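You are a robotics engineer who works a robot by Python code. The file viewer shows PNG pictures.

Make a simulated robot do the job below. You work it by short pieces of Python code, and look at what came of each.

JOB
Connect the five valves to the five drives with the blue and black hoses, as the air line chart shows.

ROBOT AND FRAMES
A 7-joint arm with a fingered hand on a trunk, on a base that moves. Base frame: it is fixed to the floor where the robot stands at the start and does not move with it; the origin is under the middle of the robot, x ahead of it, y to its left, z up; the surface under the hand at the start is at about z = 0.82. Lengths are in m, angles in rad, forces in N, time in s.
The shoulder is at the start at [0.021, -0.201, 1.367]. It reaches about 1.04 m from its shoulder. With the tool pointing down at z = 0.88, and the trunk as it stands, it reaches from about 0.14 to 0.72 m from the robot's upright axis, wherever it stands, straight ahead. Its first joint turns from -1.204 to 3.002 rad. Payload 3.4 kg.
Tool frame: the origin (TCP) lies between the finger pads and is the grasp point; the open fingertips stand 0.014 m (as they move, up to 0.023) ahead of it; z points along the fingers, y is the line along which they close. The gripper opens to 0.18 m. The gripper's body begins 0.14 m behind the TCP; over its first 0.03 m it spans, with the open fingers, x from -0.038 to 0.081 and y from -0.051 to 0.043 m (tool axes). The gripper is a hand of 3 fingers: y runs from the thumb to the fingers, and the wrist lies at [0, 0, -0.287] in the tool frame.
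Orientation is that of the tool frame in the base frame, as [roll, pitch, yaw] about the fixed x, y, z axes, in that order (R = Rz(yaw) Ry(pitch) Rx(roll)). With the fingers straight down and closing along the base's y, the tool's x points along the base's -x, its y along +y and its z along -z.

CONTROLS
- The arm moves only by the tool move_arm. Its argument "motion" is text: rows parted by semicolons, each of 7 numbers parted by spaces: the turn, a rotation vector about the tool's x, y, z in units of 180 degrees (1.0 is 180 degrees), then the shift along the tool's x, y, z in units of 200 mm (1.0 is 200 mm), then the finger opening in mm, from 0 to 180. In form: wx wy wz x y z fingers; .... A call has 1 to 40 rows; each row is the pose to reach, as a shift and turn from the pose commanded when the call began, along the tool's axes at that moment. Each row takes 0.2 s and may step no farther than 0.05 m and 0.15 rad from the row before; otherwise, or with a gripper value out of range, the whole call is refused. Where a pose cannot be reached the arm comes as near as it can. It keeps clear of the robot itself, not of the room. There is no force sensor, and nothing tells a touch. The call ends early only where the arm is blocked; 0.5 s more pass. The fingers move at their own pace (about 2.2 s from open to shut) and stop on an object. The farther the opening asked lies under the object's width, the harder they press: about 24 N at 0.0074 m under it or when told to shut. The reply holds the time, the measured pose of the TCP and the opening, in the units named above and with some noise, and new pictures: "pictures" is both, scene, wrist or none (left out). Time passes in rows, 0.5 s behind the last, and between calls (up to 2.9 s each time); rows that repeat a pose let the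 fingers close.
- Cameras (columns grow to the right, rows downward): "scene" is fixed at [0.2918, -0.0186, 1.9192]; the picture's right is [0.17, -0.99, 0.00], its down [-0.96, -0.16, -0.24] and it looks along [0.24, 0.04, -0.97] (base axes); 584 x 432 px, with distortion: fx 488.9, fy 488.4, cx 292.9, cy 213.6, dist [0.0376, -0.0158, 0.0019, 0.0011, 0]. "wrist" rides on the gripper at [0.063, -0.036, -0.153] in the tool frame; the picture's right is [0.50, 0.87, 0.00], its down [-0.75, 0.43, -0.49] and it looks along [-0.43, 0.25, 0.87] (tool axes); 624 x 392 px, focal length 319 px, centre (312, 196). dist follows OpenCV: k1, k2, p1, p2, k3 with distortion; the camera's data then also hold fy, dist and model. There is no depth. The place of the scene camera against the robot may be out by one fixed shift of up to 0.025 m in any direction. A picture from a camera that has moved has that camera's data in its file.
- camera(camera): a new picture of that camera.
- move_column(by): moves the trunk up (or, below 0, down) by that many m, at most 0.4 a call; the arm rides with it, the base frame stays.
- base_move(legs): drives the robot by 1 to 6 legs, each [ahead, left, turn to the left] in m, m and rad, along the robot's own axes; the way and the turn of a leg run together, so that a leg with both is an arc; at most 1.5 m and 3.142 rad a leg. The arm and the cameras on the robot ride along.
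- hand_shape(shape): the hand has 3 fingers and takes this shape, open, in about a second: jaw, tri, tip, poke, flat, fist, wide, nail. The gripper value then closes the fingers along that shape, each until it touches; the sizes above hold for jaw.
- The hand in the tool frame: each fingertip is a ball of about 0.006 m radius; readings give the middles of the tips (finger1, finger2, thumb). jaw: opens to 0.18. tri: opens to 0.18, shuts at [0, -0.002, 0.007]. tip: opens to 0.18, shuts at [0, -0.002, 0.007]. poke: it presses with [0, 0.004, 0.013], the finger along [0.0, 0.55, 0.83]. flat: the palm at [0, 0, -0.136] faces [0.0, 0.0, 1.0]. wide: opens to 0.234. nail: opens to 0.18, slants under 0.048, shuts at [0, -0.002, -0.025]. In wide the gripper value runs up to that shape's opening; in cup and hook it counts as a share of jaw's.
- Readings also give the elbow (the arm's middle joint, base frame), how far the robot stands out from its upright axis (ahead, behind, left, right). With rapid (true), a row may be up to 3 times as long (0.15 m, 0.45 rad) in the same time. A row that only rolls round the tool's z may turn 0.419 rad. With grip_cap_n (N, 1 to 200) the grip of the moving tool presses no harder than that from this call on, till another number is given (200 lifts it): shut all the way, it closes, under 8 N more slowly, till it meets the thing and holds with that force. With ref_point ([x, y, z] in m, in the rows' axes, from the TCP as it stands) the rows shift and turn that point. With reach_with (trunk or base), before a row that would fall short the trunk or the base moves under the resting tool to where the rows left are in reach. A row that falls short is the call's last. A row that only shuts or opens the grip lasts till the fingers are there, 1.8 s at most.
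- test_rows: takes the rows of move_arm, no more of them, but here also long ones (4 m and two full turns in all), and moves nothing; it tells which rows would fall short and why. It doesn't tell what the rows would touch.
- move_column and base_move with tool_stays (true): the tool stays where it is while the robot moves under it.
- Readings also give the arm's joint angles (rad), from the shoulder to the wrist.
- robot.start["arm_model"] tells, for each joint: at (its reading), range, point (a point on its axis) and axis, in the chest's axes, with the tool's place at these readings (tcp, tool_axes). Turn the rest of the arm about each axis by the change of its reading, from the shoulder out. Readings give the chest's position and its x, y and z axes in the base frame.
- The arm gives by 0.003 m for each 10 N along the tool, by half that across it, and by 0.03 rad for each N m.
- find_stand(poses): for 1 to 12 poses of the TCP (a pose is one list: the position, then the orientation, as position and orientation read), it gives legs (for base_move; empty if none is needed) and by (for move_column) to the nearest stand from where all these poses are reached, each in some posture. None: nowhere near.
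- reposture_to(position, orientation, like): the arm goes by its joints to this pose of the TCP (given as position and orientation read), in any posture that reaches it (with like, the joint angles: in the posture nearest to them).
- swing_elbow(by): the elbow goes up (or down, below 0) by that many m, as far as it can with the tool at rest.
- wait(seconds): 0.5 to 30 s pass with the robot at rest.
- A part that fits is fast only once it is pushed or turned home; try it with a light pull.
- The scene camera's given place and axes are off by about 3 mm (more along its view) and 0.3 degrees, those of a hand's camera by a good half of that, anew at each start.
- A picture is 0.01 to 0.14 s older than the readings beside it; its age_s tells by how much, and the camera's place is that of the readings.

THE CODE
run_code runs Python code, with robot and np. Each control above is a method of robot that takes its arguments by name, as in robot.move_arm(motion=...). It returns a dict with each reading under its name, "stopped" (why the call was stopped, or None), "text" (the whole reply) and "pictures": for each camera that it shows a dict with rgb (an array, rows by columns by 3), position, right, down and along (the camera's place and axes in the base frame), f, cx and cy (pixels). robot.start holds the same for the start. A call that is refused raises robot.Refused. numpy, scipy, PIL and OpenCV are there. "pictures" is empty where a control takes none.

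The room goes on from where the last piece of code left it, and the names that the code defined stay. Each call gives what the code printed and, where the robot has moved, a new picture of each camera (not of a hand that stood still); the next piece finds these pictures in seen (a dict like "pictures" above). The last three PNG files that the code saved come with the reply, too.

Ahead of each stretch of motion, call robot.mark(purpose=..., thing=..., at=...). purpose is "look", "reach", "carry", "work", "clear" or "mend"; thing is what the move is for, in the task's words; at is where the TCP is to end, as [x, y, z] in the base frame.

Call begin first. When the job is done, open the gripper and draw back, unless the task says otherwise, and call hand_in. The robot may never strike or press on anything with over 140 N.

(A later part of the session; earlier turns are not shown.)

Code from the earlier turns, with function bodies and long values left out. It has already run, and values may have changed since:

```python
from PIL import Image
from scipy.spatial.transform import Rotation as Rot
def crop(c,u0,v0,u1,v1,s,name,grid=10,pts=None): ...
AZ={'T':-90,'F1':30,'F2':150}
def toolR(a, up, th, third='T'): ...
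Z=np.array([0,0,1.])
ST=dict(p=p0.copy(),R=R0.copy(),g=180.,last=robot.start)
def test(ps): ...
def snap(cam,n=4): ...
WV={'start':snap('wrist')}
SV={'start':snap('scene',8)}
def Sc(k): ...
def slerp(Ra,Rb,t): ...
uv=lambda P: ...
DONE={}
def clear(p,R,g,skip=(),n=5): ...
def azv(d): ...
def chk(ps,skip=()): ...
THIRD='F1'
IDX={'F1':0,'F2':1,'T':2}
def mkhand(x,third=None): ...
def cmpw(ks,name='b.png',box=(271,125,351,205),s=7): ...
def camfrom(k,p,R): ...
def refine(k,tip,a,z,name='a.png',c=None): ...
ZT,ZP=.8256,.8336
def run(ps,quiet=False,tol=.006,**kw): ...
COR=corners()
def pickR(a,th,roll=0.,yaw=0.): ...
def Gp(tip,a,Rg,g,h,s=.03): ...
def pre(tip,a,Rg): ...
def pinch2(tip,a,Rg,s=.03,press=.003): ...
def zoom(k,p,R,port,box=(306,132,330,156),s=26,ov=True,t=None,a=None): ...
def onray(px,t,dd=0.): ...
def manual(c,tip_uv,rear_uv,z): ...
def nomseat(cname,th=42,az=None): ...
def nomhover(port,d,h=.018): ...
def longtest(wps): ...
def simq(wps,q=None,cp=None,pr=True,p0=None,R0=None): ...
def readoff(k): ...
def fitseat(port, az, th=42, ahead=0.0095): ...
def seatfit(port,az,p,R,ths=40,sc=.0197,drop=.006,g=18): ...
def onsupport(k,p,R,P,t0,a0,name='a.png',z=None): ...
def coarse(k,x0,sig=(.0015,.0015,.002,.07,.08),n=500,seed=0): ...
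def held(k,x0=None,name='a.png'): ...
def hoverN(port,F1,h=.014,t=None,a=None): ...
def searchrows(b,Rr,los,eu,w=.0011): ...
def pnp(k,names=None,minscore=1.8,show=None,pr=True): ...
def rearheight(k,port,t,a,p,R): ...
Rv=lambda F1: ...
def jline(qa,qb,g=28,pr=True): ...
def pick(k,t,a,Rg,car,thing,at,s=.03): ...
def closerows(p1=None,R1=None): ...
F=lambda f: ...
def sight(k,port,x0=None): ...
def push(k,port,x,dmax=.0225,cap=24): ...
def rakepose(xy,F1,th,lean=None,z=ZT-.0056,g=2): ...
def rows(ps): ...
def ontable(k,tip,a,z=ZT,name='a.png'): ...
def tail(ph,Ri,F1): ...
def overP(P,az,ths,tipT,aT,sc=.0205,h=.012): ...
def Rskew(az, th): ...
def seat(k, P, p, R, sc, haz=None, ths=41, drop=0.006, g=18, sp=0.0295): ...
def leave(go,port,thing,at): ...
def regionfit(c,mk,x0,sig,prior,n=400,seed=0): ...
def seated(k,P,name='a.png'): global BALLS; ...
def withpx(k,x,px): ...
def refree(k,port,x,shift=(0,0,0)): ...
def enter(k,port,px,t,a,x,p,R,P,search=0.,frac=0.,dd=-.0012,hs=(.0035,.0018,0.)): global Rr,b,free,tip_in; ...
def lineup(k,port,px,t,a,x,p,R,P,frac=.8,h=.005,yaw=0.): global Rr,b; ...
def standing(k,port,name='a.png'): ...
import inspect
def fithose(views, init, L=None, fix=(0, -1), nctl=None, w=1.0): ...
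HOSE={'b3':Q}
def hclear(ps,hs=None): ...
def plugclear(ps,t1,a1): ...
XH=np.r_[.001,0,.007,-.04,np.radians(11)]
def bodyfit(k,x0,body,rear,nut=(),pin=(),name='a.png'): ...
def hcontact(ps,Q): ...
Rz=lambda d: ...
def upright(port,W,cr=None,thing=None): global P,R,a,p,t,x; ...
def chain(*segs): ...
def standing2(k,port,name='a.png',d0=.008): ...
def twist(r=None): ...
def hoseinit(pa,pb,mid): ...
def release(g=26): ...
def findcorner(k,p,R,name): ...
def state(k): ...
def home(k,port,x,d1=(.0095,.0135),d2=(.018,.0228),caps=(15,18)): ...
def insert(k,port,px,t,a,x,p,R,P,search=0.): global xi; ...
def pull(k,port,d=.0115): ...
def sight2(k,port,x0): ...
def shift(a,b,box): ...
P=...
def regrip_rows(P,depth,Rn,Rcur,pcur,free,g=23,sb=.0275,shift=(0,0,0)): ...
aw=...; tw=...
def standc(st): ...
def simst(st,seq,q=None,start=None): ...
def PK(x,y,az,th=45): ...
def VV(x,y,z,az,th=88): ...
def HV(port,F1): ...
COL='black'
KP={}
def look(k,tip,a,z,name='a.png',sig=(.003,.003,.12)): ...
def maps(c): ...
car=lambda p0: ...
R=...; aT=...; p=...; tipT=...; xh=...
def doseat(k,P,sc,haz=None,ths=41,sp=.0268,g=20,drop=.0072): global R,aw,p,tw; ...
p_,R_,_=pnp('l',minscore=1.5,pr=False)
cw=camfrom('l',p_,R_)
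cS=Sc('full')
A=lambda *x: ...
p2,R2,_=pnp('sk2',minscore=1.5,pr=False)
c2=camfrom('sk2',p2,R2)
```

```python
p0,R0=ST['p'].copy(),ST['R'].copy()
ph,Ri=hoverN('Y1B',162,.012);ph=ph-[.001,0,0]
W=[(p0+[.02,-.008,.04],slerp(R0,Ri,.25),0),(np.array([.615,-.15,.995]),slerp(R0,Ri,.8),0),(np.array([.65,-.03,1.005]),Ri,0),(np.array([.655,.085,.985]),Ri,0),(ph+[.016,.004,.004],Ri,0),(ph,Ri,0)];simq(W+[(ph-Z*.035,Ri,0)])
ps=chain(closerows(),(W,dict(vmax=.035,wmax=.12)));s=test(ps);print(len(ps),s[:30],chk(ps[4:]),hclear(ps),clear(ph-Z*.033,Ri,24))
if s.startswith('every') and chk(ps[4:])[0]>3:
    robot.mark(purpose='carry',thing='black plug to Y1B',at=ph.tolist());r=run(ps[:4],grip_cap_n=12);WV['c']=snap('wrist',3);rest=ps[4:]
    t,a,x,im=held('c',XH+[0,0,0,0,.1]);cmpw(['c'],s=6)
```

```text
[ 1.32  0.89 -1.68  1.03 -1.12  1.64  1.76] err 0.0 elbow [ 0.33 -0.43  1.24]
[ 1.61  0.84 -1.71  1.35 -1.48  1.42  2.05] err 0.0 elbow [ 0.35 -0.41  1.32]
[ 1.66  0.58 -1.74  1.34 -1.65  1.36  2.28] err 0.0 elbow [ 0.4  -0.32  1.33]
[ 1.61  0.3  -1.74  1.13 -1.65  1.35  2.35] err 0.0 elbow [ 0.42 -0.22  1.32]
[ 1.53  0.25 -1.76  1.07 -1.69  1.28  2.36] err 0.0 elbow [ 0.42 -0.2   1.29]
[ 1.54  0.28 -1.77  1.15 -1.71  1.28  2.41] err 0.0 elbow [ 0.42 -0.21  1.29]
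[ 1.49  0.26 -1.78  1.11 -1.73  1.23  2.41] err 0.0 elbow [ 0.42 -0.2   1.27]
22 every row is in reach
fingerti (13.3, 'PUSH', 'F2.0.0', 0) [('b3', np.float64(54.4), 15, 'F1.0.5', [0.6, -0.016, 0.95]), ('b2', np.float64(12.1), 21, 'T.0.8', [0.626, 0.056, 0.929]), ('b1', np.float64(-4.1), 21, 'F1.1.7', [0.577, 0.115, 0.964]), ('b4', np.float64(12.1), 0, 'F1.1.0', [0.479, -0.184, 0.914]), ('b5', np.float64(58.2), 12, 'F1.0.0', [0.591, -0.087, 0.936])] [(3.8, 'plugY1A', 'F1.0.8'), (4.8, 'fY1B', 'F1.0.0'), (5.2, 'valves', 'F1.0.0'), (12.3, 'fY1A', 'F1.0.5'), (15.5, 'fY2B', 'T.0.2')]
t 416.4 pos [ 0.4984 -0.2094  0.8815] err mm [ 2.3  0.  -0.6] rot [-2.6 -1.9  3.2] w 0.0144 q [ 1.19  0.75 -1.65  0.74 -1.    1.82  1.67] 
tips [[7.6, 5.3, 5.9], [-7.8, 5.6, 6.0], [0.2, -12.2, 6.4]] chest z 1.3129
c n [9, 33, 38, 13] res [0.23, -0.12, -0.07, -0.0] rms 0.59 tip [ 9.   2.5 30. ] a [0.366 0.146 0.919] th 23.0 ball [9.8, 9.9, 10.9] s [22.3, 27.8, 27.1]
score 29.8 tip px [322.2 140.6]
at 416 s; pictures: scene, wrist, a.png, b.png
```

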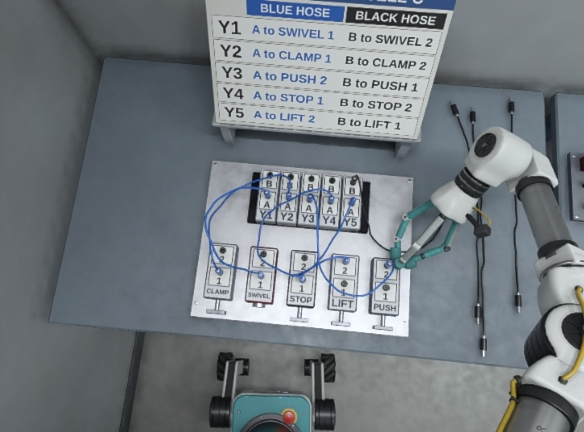

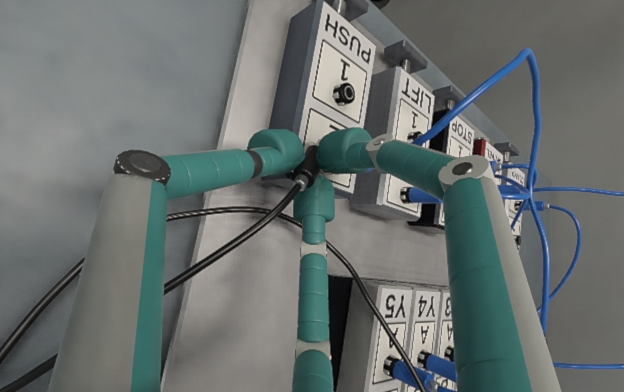

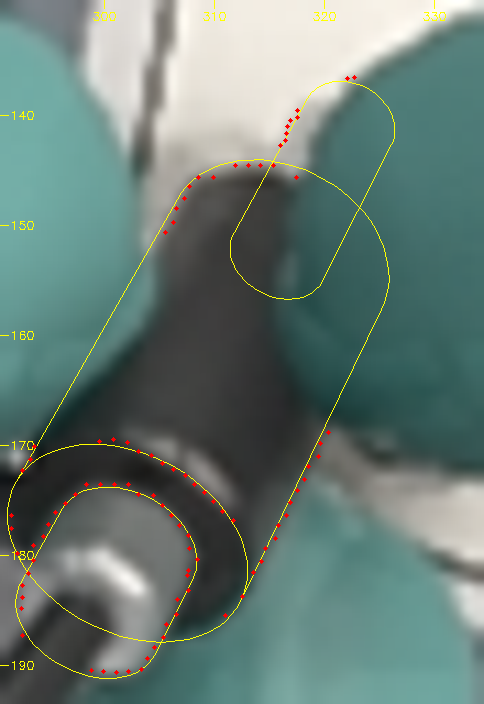

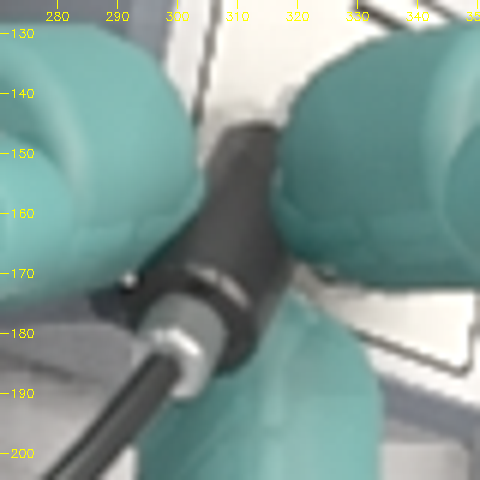

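```python
xg=x.copy();xg[4]=np.radians(19);tg,ag=mkhand(xg)
def carryto(port,W,x0):
    global t,a,x,p,R,P
    ps=chain((W,dict(vmax=.035,wmax=.12)));s=test(ps);c_=chk(ps);print(len(ps),s[:22],c_)
    if not s.startswith('every') or c_[0]<2: print(s[:300]);return
    run(ps);t,a,x,p,R,P=sight('h',port,x0)
ph,Ri=hoverN('Y1B',150,.012,tg,ag);ph=ph-[.001,0,0];print(clear(ph-Z*.028,Ri,24))
W=[(p0+[.02,-.008,.04],slerp(R0,Ri,.25),0),(np.array([.615,-.15,.995]),slerp(R0,Ri,.8),0),(np.array([.65,-.03,1.005]),Ri,0),(np.array([.655,.085,.985]),Ri,0),(ph+[.016,.004,.004],Ri,0),(ph,Ri,0)];q,w=simq(W+[(ph-Z*.035,Ri,0)],pr=False);print(q,w)
carryto('Y1B',W,xg)
```

```text
[(4.9, 'fY1B', 'F1.0.0'), (5.4, 'valves', 'F1.0.0'), (12.7, 'plugY1A', 'F1.0.7'), (15.4, 'fY1A', 'F1.0.5'), (19.0, 'fY2B', 'T.0.2')]
[ 1.4621  0.2282 -1.7465  1.1845 -1.9493  1.3174  2.7657] 0.23629176949647546
19 every row is in reach
 (12.6, 'PUSH', 'F2.0.0', 0)
t 420.7 pos [0.6359 0.1004 0.9239] err mm [2.  1.6 2. ] rot [ 6.2 -6.1 -0.5] w 0.0138 q [ 1.51  0.24 -1.73  1.23 -1.92  1.36  2.78] 
tips [[6.4, 4.9, 6.1], [-8.1, 4.8, 6.4], [0.5, -11.0, 6.4]] chest z 1.3166
h n [12, 35, 27, 11] res [0.19, 0.12, -0.01, 0.3] rms 0.81 tip [ 6.5  2.2 31.1] a [0.277 0.136 0.951] th 17.9 ball [9.1, 9.5, 9.7] s [23.4, 27.1, 26.9]
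score 28.8 tip px [319.6 143.2]
rings ['Y2B', 'Y3B', 'Y4B'] res 0.1 vs cmd [ 1.1 -0.3  2.1] [ 5.7 -4.7 -1.8]
ring points 16 port shift mm [-0.    0.18]
tip-port [ 1.3  0.2 14. ] axis [ 0.039  0.028 -0.999] port px [325.4 129.7]
at 421 s; pictures: scene, wrist, a.png
```

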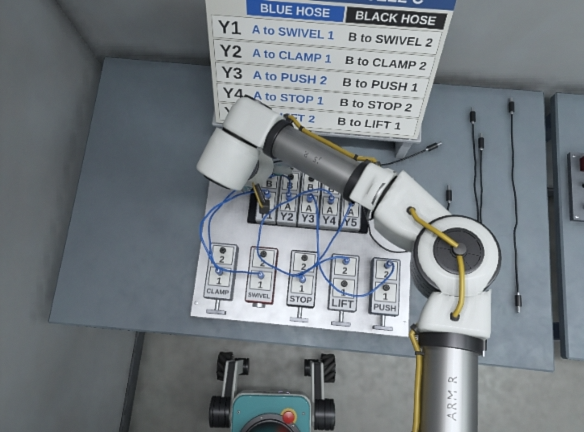

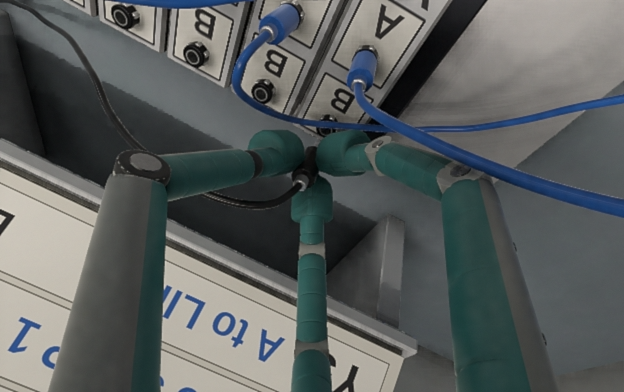

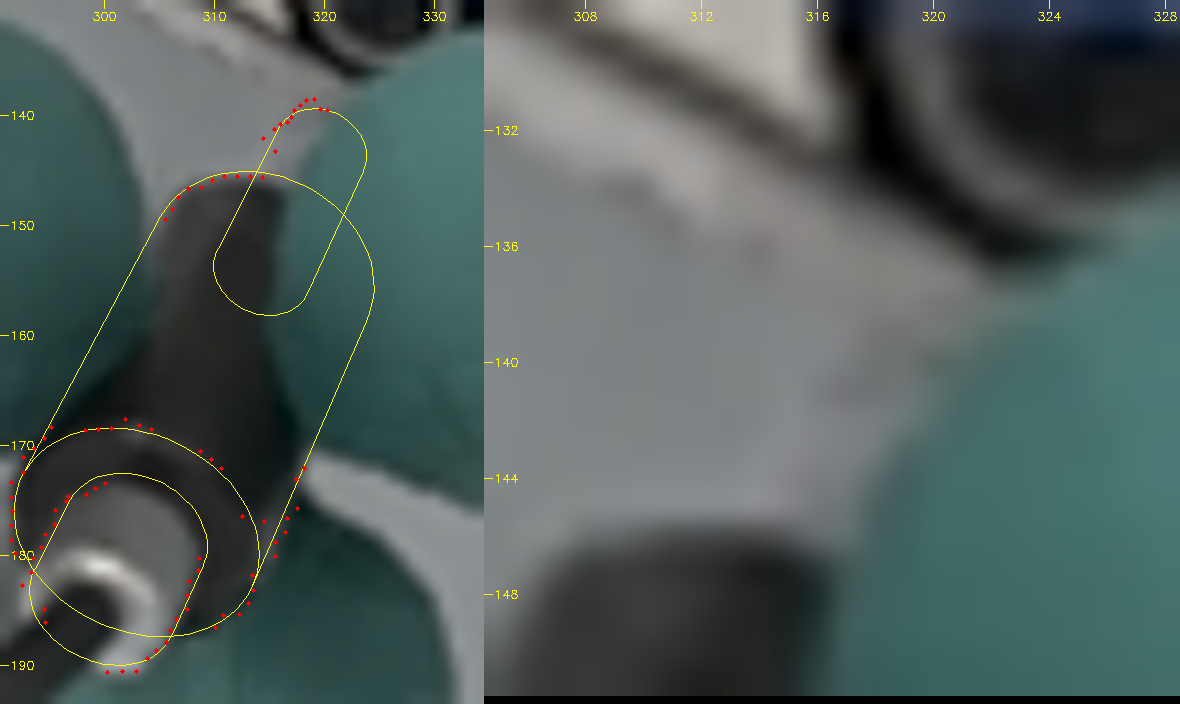

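```python
t,a,x,p,R,P=lineup('h2','Y1B',np.array([319.5,143.6]),t,a,x,p,R,P)
Image.fromarray(zoom('h2',p,R,'Y1B',box=(300,118,340,158),s=18,t=t,a=a)).save('b.png')
```

```text
t 421.8 pos [0.6322 0.1003 0.9138] err mm [1.5 1.5 2. ] rot [ 6.7  3.5 -3.2] w 0.0137 q [ 1.5   0.21 -1.74  1.18 -1.9   1.38  2.74] 
tips [[6.4, 4.9, 6.1], [-8.1, 4.8, 6.4], [0.5, -11.0, 6.4]] chest z 1.3166
h2 n [0, 22, 31, 15] res [0.03, 0.05, 0.07] rms 0.54 tip [ 4.8  2.3 30.6] a [0.224 0.147 0.963] th 15.5 ball [9.4, 9.5, 9.6] s [22.8, 25.8, 26.2]
score 26.0 tip px [318.3 145.9]
rings ['Y2B', 'Y3B', 'Y4B'] res 0.1 vs cmd [ 0.8 -0.1  1.9] [ 5.2  2.7 -3. ]
ring points 0
tip-port [-1.9  0.1  4.6] axis [ 0.055  0.016 -0.998] port px [318.4 144.1]
at 422 s; pictures: scene, wrist, a.png, b.png
```

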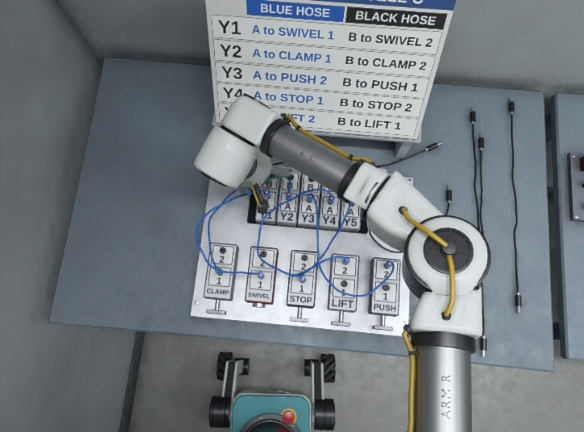

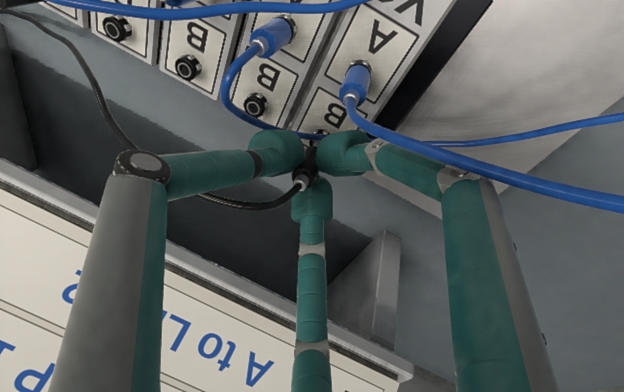

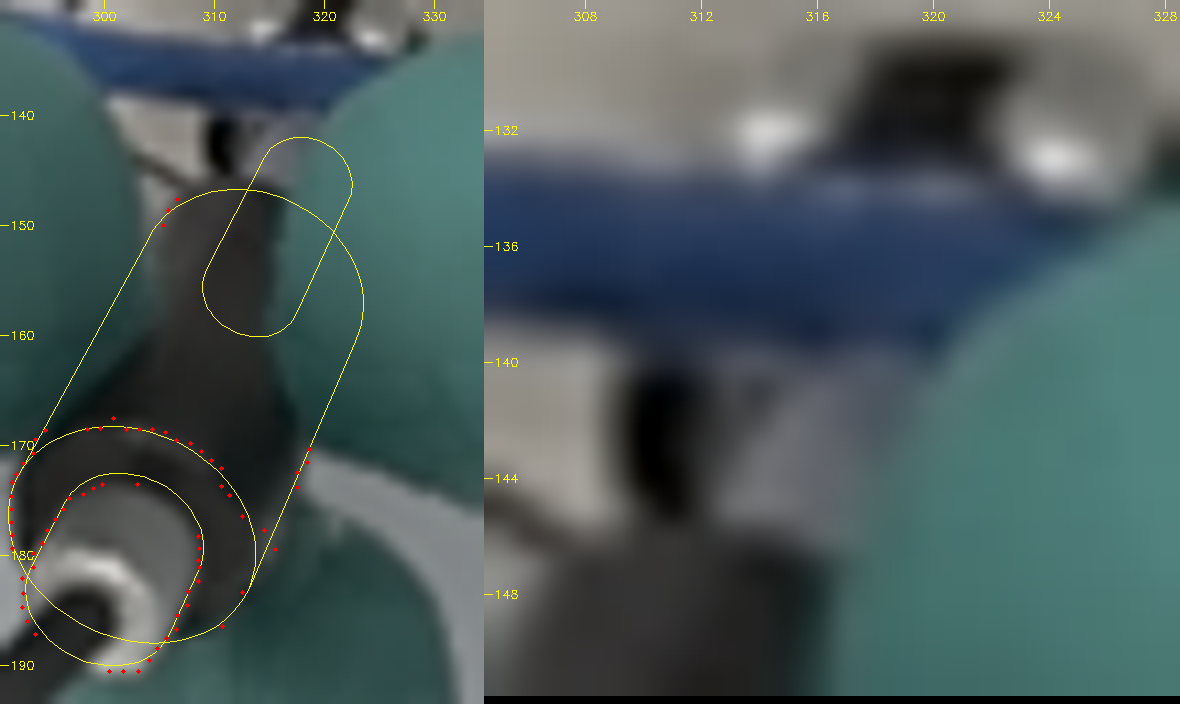

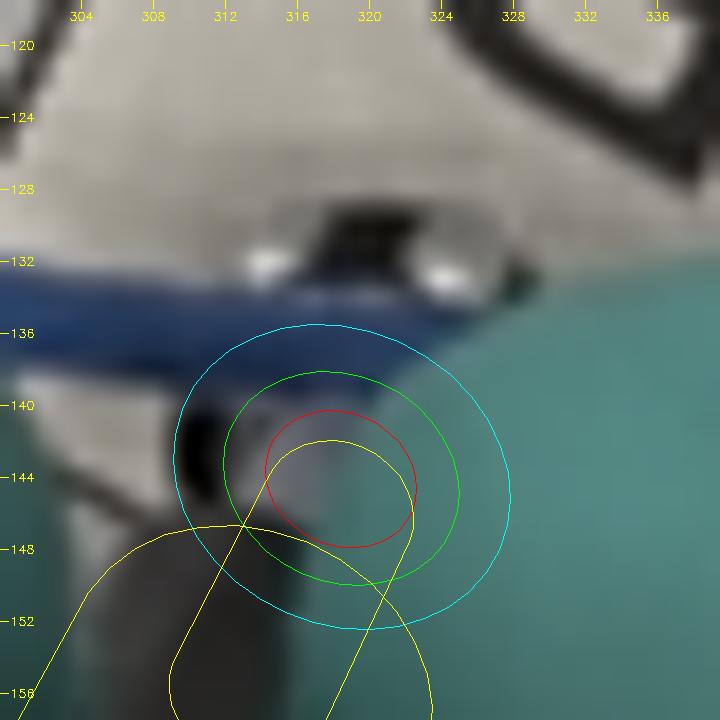

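```python
px=np.array([319.0,144.1]);t,a,x=withpx('h2',x,px);print(np.round((p+R@t-P)*1e3,1))
ok=insert('y1b','Y1B',px,t,a,x,p,R,P,search=.0005)
```

```text
h2 n [11, 28, 36, 10] res [0.44, -0.04, -0.04, 0.19] rms 0.94 tip [ 6.2  1.9 30.8] a [0.276 0.135 0.952] th 17.8 ball [9.4, 9.5, 9.5] s [23.0, 26.7, 26.5]
[-3.2 -0.3  4. ]
t 423.8 pos [0.6351 0.1009 0.9056] err mm [0.8 1.9 4. ] rot [ 6.7  1.5 -3.2] w 0.0132 q [ 1.48  0.2  -1.74  1.15 -1.91  1.36  2.73] 
tips [[5.8, 5.2, 5.5], [-8.1, 4.8, 6.4], [0.5, -11.0, 6.4]] chest z 1.3176
iy1b n [2, 31, 38, 8] res [0.11, -0.17, -0.03, -0.01] rms 0.55 tip [ 6.2  2.1 30.1] a [0.295 0.145 0.944] th 19.1 ball [9.5, 9.4, 9.5] s [22.9, 26.2, 26.0]
score 26.9 tip px [319.3 144. ]
give mm [-0.1  0.2  1.7] plug moved in hand [ 0.1  0.1 -0.7] tip-port [ 0.1  0.4 -3.8]
iy1b rear disc px [301.2 179.7] depth of pin mm 3.0 miss 0.3
j1y1b give [-0.5  1.1  5. ] twist [ 8. -4.  4.]
jy1b give [-0.7  0.9  8.4] twist [ 7. -5.  2.]
jy1b n [13, 33, 33, 13] res [-0.01, 0.03, -0.05, 0.05] rms 0.55 tip [ 7.3  1.6 28.2] a [0.333 0.128 0.934] th 20.7 ball [9.3, 9.4, 9.4] s [21.4, 25.1, 26.5]
score 30.6 tip px [319.5 143.1]
tip-port [ -2.    0.8 -13.4]
jy1b rear disc px [301.  181.5] depth of pin mm 13.3 miss 0.8
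at 425 s; pictures: scene, wrist, b.png, a.png
```

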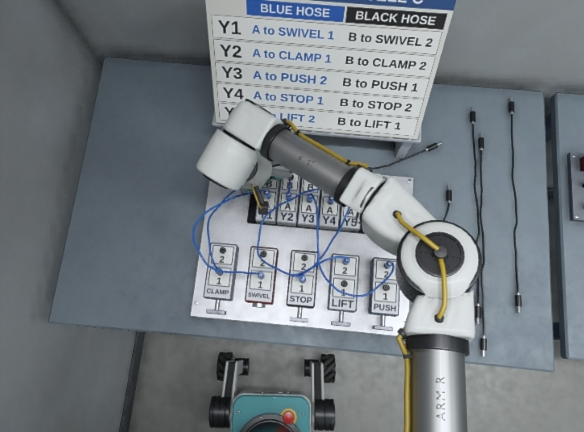

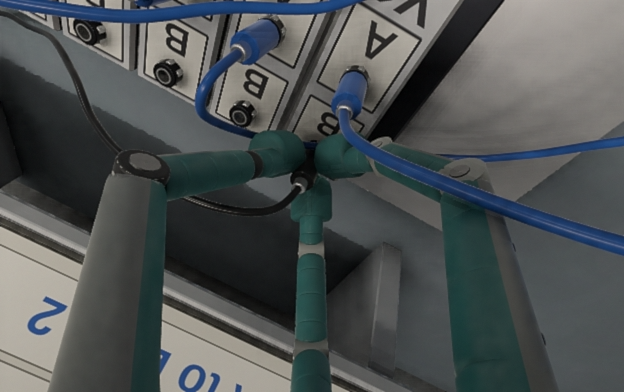

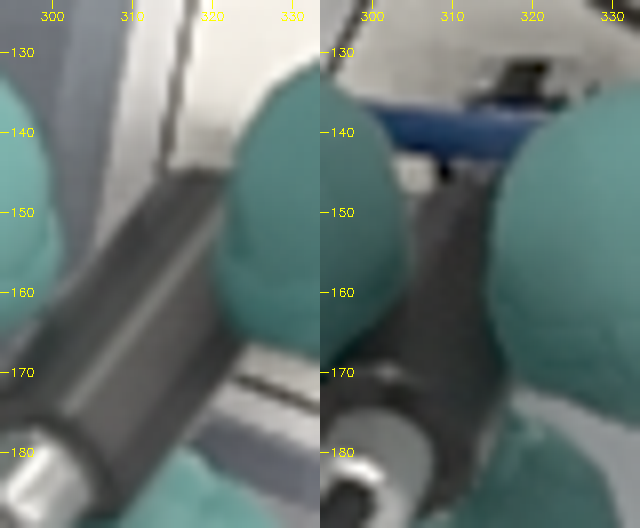

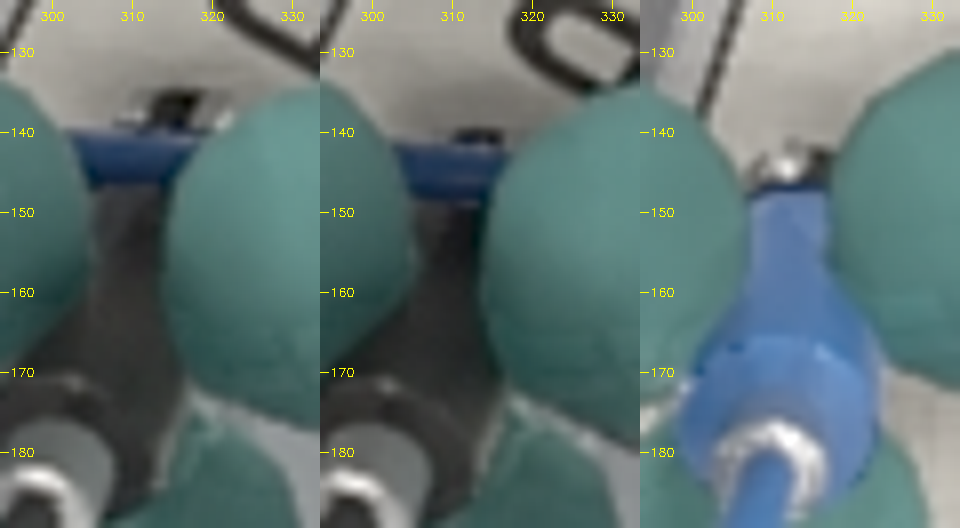

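```python
pull('ky1b','Y1B',d=.0085)
SV['n']=snap('scene',8);t,a=manual(Sc('n'),(442.5,143.3),(425.5,149.7),ZT);t,a=refine('n',t,a,ZT,c=Sc('n'));print(np.degrees(np.arctan2(a[1],a[0])),uv(t));crop(SV['n'],340,100,500,230,7,'c.png')
```

```text
ky1b give [ 0.1  0.2 -4.1] twist [ 8. -2.  5.]
edges [[6, 18, 8]] rms 0.37
plug [ 0.797  -0.2813  0.8256] [ 0.5596 -0.8287  0.    ] moved mm [0.6 2.2] deg 3.3
-55.96855406258608 [ 0.7753 -0.3367  0.8256]
at 426 s; pictures: scene, wrist, b.png, a.png, c.png
```

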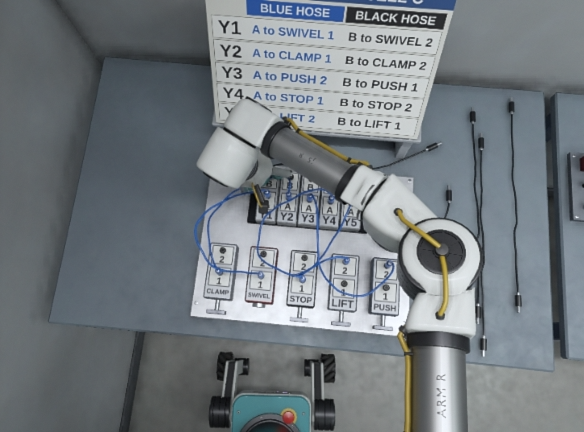

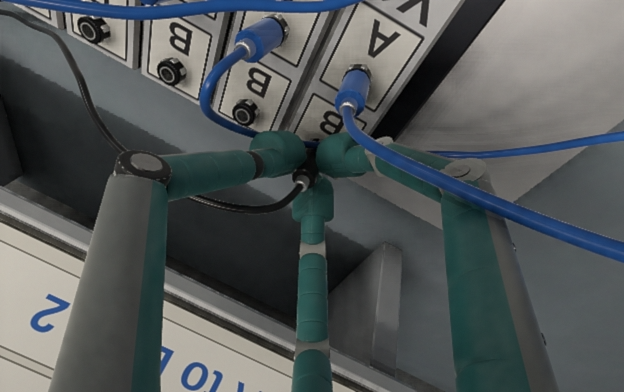

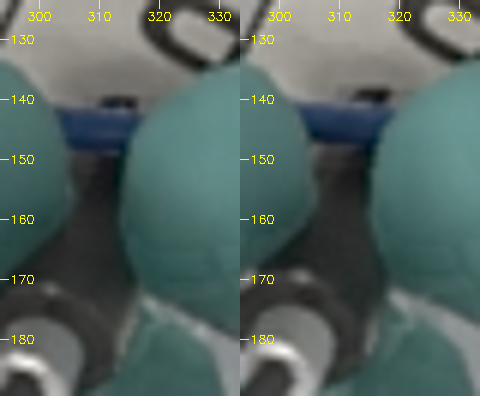

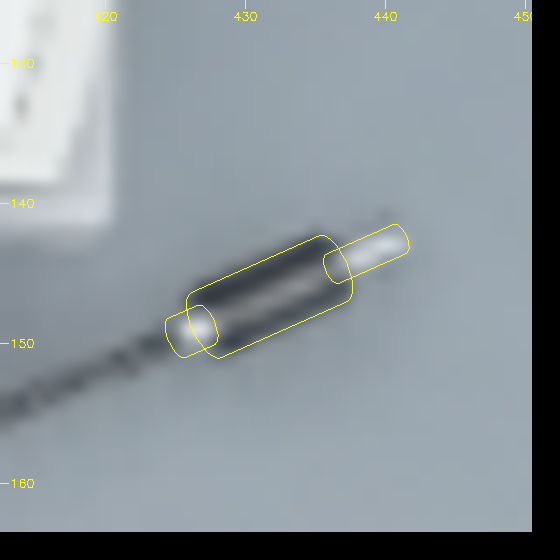

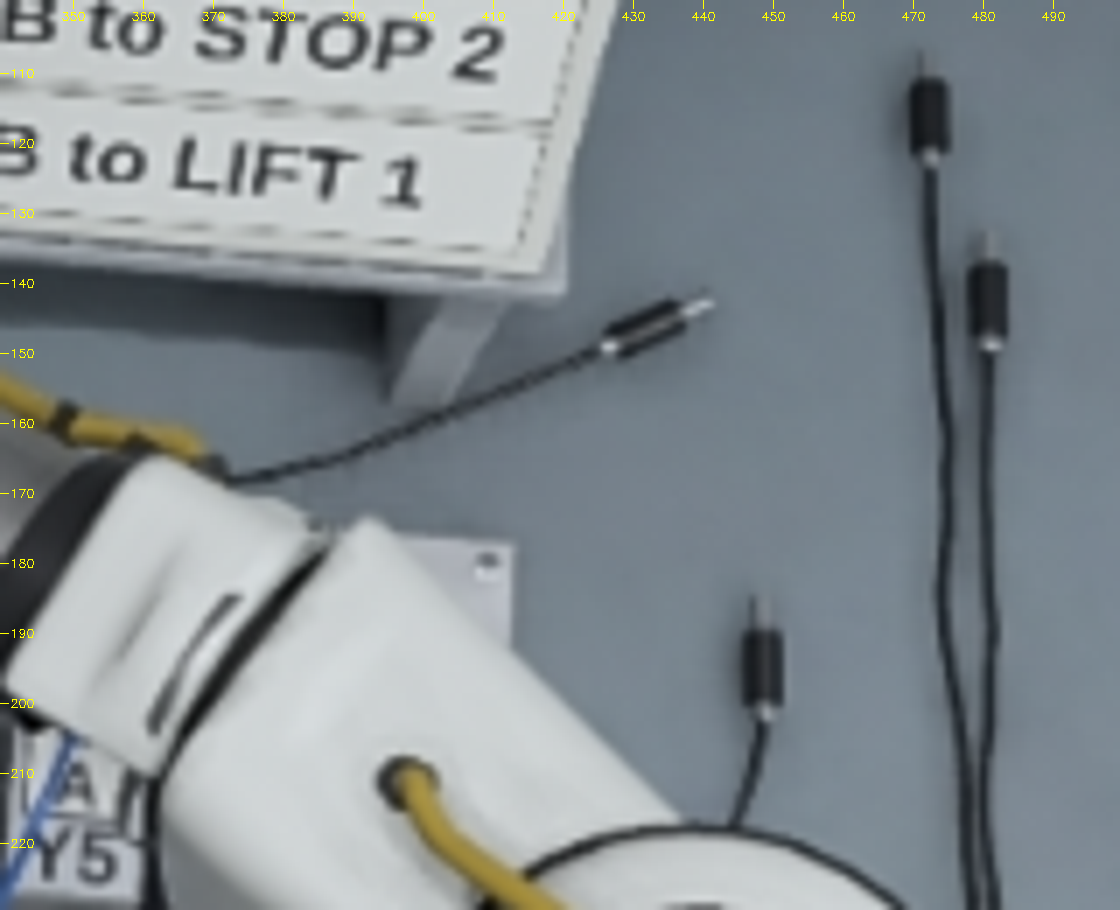

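```python
DONE['Y1B']='black'
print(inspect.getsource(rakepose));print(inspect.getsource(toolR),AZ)
for az in(-56,-40,-30,-20,-10,0):
  for th,roll in((45,0),(45,-15),(45,15),(45,25)):
    Rg=pickR(a,th,roll,az+56);print(az,th,roll,clear(Gp(t,a,Rg,22,0),Rg,22,n=2,skip=('table',)))
```

```text
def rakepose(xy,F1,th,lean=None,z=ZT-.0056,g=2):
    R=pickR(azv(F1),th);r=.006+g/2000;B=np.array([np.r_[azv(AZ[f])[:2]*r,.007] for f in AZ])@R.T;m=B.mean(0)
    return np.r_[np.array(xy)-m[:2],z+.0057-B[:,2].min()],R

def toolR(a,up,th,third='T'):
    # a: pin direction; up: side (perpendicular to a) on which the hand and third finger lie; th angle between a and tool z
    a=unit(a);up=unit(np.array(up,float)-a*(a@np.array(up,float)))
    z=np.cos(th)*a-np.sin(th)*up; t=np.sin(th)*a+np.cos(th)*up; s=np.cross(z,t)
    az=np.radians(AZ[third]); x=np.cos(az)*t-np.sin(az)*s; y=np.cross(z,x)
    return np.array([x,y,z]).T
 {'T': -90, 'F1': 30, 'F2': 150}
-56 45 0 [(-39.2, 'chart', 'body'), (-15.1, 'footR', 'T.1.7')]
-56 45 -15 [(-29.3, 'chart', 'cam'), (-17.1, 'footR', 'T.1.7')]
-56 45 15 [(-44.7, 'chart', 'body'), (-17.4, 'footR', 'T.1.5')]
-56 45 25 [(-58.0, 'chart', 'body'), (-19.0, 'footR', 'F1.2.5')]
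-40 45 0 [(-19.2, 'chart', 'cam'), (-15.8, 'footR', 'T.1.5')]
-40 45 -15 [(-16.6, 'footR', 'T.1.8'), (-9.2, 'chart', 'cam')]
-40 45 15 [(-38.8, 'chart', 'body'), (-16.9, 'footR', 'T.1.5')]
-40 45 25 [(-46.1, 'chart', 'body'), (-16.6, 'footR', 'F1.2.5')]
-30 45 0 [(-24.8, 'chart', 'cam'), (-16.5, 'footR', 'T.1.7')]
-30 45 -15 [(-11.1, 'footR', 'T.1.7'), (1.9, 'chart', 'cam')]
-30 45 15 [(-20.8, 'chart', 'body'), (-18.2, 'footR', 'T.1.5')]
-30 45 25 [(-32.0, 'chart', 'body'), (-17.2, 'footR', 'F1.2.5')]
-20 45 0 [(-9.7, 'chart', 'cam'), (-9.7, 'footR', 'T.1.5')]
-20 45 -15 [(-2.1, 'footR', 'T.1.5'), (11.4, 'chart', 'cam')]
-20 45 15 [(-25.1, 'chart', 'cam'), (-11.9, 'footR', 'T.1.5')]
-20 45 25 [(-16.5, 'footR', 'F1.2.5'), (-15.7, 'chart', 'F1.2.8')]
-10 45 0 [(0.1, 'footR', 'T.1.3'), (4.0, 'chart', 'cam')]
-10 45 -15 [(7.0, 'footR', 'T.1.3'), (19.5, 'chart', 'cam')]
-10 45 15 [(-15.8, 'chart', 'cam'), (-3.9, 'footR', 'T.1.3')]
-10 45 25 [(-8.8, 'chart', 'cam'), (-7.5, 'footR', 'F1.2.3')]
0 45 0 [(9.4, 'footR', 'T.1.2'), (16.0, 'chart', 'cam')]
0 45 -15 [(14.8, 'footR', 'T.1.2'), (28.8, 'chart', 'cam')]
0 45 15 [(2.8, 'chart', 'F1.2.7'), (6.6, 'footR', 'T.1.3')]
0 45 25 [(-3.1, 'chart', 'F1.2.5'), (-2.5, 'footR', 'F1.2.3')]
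at 426 s; pictures: none, as the robot has not moved
```

```python
def tipsat(g): return np.array([np.r_[azv(AZ[k])[:2]*(.006+g/2000),.007] for k in('F1','F2','T')])
def cageR(a,lean=15):
    az=np.degrees(np.arctan2(a[1],a[0]));R=pickR(azv(az+90-120),90);return Rot.from_rotvec(azv(az)*np.radians(lean)).as_matrix()@R
def cageP(t,a,R,g,h=0.,s=.025):
    B=tipsat(g)@R.T;m=(B[2]+(B[0]+B[1])/2)/2;return np.r_[(t-a*s-m)[:2],.826+h-B[:,2].min()]
tB,aB=t,a;Rc=cageR(a);print(np.round(Rc[:,2],2),np.round(tipsat(34)@Rc.T,3))
pc=cageP(t,a,Rc,34);print(pc,clear(pc,Rc,34,n=4,skip=('table',)))
p0,R0=ST['p'].copy(),ST['R'].copy()
W=[(p0+[.004,-.003,.06],R0,24),(np.array([.635,.06,1.02]),slerp(R0,Rc,.2),26),(np.array([.64,-.16,1.03]),slerp(R0,Rc,.75),30),(np.array([.735,-.29,.95]),Rc,34),(pc+[-.004,-.006,.045],Rc,34),(pc+Z*.02,Rc,34)]
simq(W+[(pc,Rc,34)]);go=chain(release(24),(W,dict(vmax=.04,wmax=.14)));s=test(go);print(s[:60],len(go),chk(go[4:]),hclear(go[5:]))
```

```text
[ 0.21  0.14 -0.97] [[ 0.003 -0.022 -0.01 ]
 [-0.019  0.011 -0.01 ]
 [ 0.02   0.013 -0.001]]
[ 0.7769 -0.2647  0.8357] [(34.9, 'plate', 'F2.1.0'), (35.0, 'chart', 'body'), (37.8, 'footR', 'T.2.0'), (126.2, 'vbase', 'F2.1.3')]
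[ 1.54  0.25 -1.69  1.2  -1.88  1.43  2.7 ] err 0.0 elbow [ 0.43 -0.19  1.3 ]
[ 1.65  0.4  -1.69  1.39 -1.82  1.43  2.3 ] err 0.0 elbow [ 0.42 -0.25  1.34]
[ 1.68  0.99 -1.72  1.59 -1.64  1.21  0.7 ] err 0.0 elbow [ 0.32 -0.45  1.34]
[ 1.47  0.92 -1.68  0.96 -1.4   1.14 -0.45] err 0.0 elbow [ 0.34 -0.43  1.29]
[ 1.35  0.72 -1.65  0.65 -1.34  1.07 -0.59] err 0.0 elbow [ 0.37 -0.37  1.24]
[ 1.31  0.68 -1.64  0.58 -1.32  1.04 -0.63] err 0.0 elbow [ 0.37 -0.35  1.23]
[ 1.27  0.65 -1.63  0.52 -1.3   1.02 -0.66] err 0.0 elbow [ 0.38 -0.34  1.22]
every row is in reach
fingertips at the last pose, as now be 25 (23.1, 'chart', 'T.1.0', 15) [('b3', np.float64(56.8), 5, 'F1.0.0', [0.601, -0.02, 0.95]), ('b2', np.float64(37.5), 0, 'F1.0.0', [0.615, 0.051, 0.944]), ('b1', np.float64(22.9), 0, 'F1.1.0', [0.576, 0.118, 0.968]), ('b4', np.float64(93.4), 5, 'F1.0.3', [0.563, -0.019, 0.928]), ('b5', np.float64(76.8), 7, 'F1.0.0', [0.591, -0.087, 0.936])]
at 426 s; pictures: scene, wrist
```

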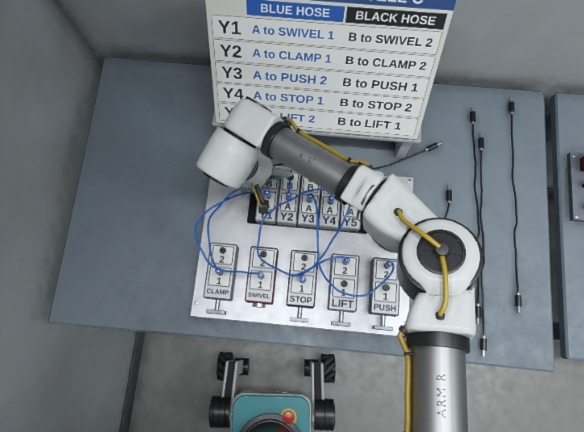

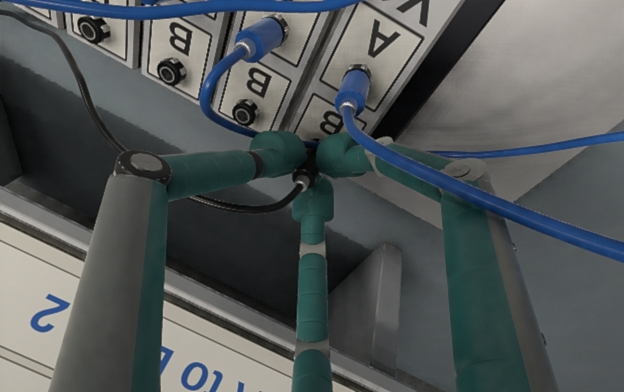

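```python
Rc=cageR(a,11);pc=cageP(t,a,Rc,34)
W=[(p0+[.004,-.003,.06],R0,24),(np.array([.635,.06,1.02]),slerp(R0,Rc,.2),26),(np.array([.64,-.16,1.03]),slerp(R0,Rc,.75),30),(np.array([.73,-.29,.95]),Rc,34),(pc+[-.004,-.006,.045],Rc,34),(pc+Z*.02,Rc,34)]
go=chain(release(24),(W,dict(vmax=.04,wmax=.14)));s=test(go);print(s[:30],len(go),chk(go[4:]),longtest(W+[(pc,Rc,34)]))
if s.startswith('every'):
    robot.mark(purpose='clear',thing='black plug in Y1B',at=go[4][0].tolist());run(go[:5],tol=.02);WV['l']=snap('wrist');d=standing('l','Y1B');COL='blue';standing('l','Y2A',name='b.png');standing('l','Y1A',name=None);COL='black'
```

```text
every row is in reach
fingerti 25 (22.7, 'chart', 'T.1.0', 15) every row is in reach /7
t 428.2 pos [0.6377 0.0937 0.9614] err mm [0.  1.3 0.1] rot [ 3.4 -2.  -2.5] w 0.0246 q [ 1.56  0.25 -1.7   1.22 -1.87  1.43  2.68] 
tips [[15.9, 8.8, 7.1], [-16.0, 8.9, 7.7], [0.5, -17.6, 7.1]] chest z 1.3171
rings ['Y3B'] res 0.1 vs cmd [-0.9 -0.3  0.4] [ 2.9 -1.1 -2.3]
l Y1B depth mm 11.6 tilt [-0.004 -0.002] score 20.9
rings ['Y3B'] res 0.1 vs cmd [-0.9 -0.3  0.4] [ 2.9 -1.1 -2.3]
l Y2A depth mm 13.4 tilt [-0.001  0.003] score 40.6
rings ['Y3B'] res 0.1 vs cmd [-0.9 -0.3  0.4] [ 2.9 -1.1 -2.3]
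l Y1A depth mm 13.1 tilt [ 0.009 -0.03 ] score 37.7
at 428 s; pictures: scene, wrist, a.png, b.png
```

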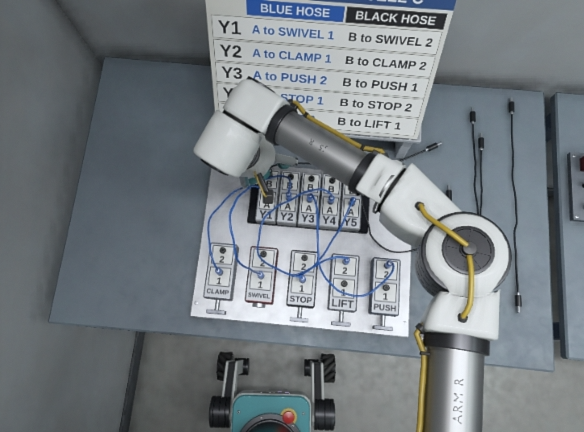

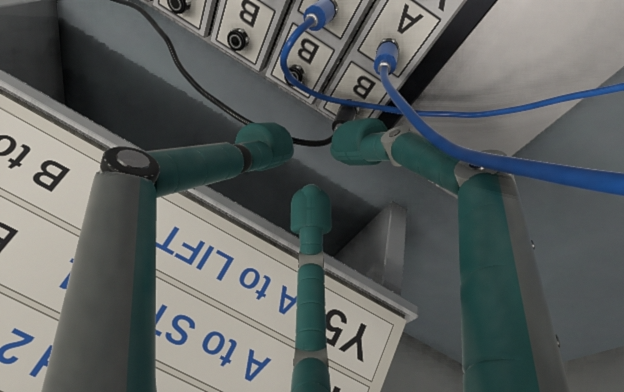

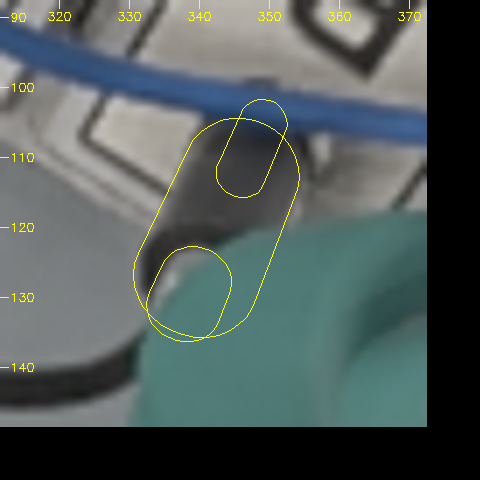

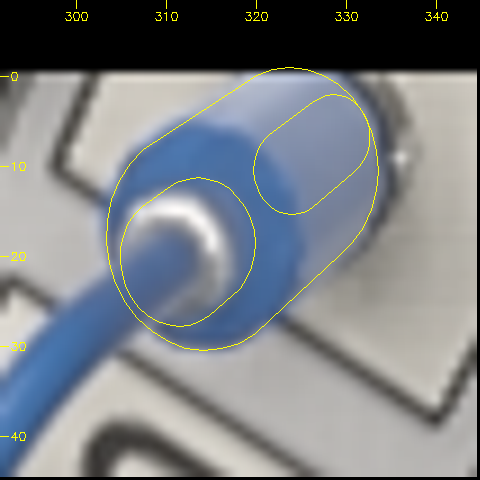

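```python
p0,R0=ST['p'].copy(),ST['R'].copy()
W=[(np.array([.655,.09,1.075]),R0,26),(np.array([.65,-.14,1.06]),slerp(R0,Rc,.7),30),(np.array([.73,-.29,.95]),Rc,34),(pc+[-.004,-.006,.045],Rc,34),(pc+Z*.02,Rc,34)]
go=chain((W,dict(vmax=.04,wmax=.14)));s=test(go);print(s[:30],len(go),chk(go),[np.round(g[0],3).tolist() for g in go[:5]])
if s.startswith('every'):
    run(go[:4],tol=.02);WV['l']=snap('wrist');d=standing('l','Y1B')
```

```text
every row is in reach
fingerti 23 (21.0, 'chart', 'T.1.0', 17) [[0.641, 0.092, 0.981], [0.647, 0.091, 1.019], [0.652, 0.09, 1.057], [0.655, 0.078, 1.074], [0.654, 0.056, 1.073]]
t 429.7 pos [0.6544 0.0775 1.0734] err mm [-0.3 -0.3 -0.8] rot [5.1 1.4 1.7] w 0.0264 q [ 1.7   0.29 -1.64  1.22 -1.77  1.54  2.51] 
tips [[17.6, 10.8, 6.9], [-16.9, 10.3, 7.2], [0.2, -19.0, 6.7]] chest z 1.3178
rings [] res None vs cmd [-1.1 -0.4 -0.2] [5.8 0.4 1.5]
l Y1B depth mm 11.2 tilt [ 0.007 -0.017] score 24.0
at 430 s; pictures: scene, wrist, a.png
```

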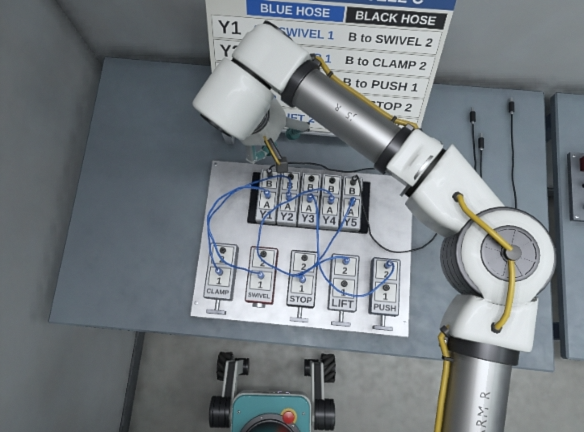

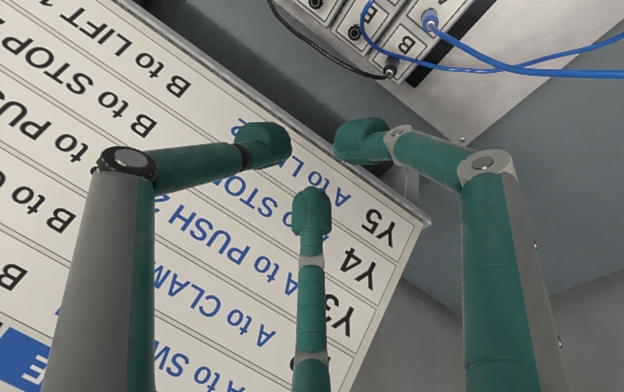

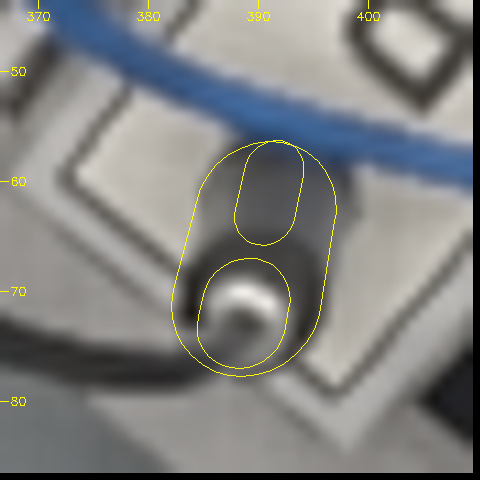

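```python
robot.mark(purpose='reach',thing='far plug of the second black hose',at=pc.tolist());run(go[4:])
WV['k2f']=snap('wrist');t,a=look('k2f',tB,aB,ZT)
```

```text
t 434.3 pos [ 0.777  -0.2631  0.8552] err mm [-0.3  1.4  0.1] rot [ 5.4 -4.4  0.8] w 0.0331 q [ 1.31  0.61 -1.6   0.5  -1.4   1.12 -0.61] 
tips [[19.8, 12.2, 7.4], [-19.7, 11.6, 7.0], [-0.1, -23.2, 7.4]] chest z 1.3194
region score 21.4 [-0.9  0.9] -0.4
edges [[41, 71, 9]] rms 0.42
plug [ 0.7974 -0.2805  0.8256] -54.6 edge step mm [ 0.8 -0.5]
at 434 s; pictures: scene, wrist, a.png
```

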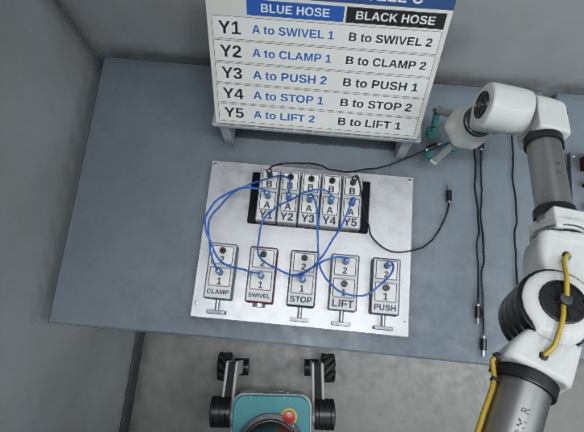

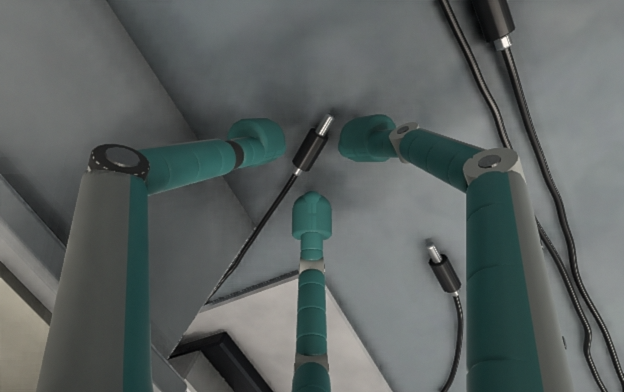

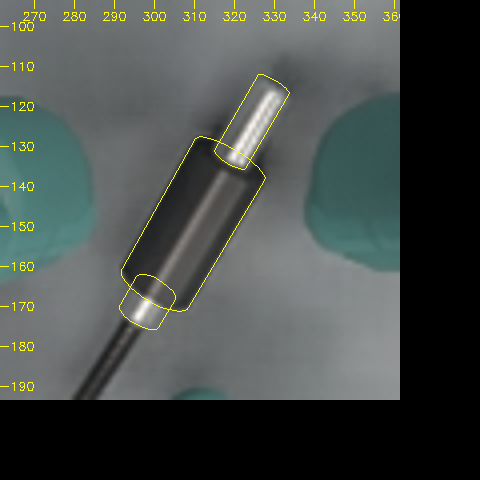

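```python
def slideplan(t,a,d,dyaw,th=45,roll=-6,yaw=0):
    Rc=cageR(a,11);c0=t-a*.025;a2=Rz(dyaw)@a;t2=c0+np.r_[d,0]+a2*.025;Rc2=cageR(a2,11);Rg=pickR(a2,th,roll,yaw)
    down=[(cageP(t,a,Rc,33,.008),Rc,33),(cageP(t,a,Rc,30,.0012),Rc,30),(cageP(t,a,Rc,19,.0008),Rc,19),(cageP(t,a,Rc,19,.0008),Rc,19)]
    pe=cageP(t2,a2,Rc2,19,.0008);pp=pre(t2,a2,Rg)
    ps=chain(down,([(pe,Rc2,19)],dict(vmax=.016,wmax=.1)),[(pe+Z*.001,Rc2,28),(pe+Z*.012,Rc2,28)],([(pp+Z*.006,slerp(Rc2,Rg,.8),26),(pp,Rg,26)],dict(vmax=.03,wmax=.14)))
    return ps,t2,a2,Rg
ps,t2,a2,Rg=slideplan(t,a,[-.05,-.02],9);s=test(ps);print(len(ps),s[:30],chk(ps,skip=('table',)),clear(*pinch2(t2,a2,Rg)[2],n=4,skip=('table',)),plugclear(ps+pinch2(t2,a2,Rg),*KP['k1']),t2)
if s.startswith('every') and chk(ps,skip=('table',))[0]>4:
    robot.mark(purpose='work',thing='slide the black plug out from beside the chart',at=ps[7][0].tolist());n=len(ps)-10
    run(ps[:n],grip_cap_n=4,quiet=True);robot.mark(purpose='reach',thing='far plug of the second black hose',at=ps[-1][0].tolist());run(ps[n:]);WV['k2g']=snap('wrist');t,a=look('k2g',t2,a2,ZT,sig=(.005,.005,.2))
```

```text
20 every row is in reach
fingerti (-2.7, 'chart', 'T.2.3', 14) [(7.2, 'chart', 'cam'), (18.0, 'footR', 'T.1.5'), (24.5, 'plate', 'T.1.2'), (68.8, 'plugY5A', 'body')] (np.float64(17.6), 21, 'F2.0.8', np.int64(14)) [ 0.7504 -0.298   0.8254]
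at 434 s; pictures: scene, wrist
```

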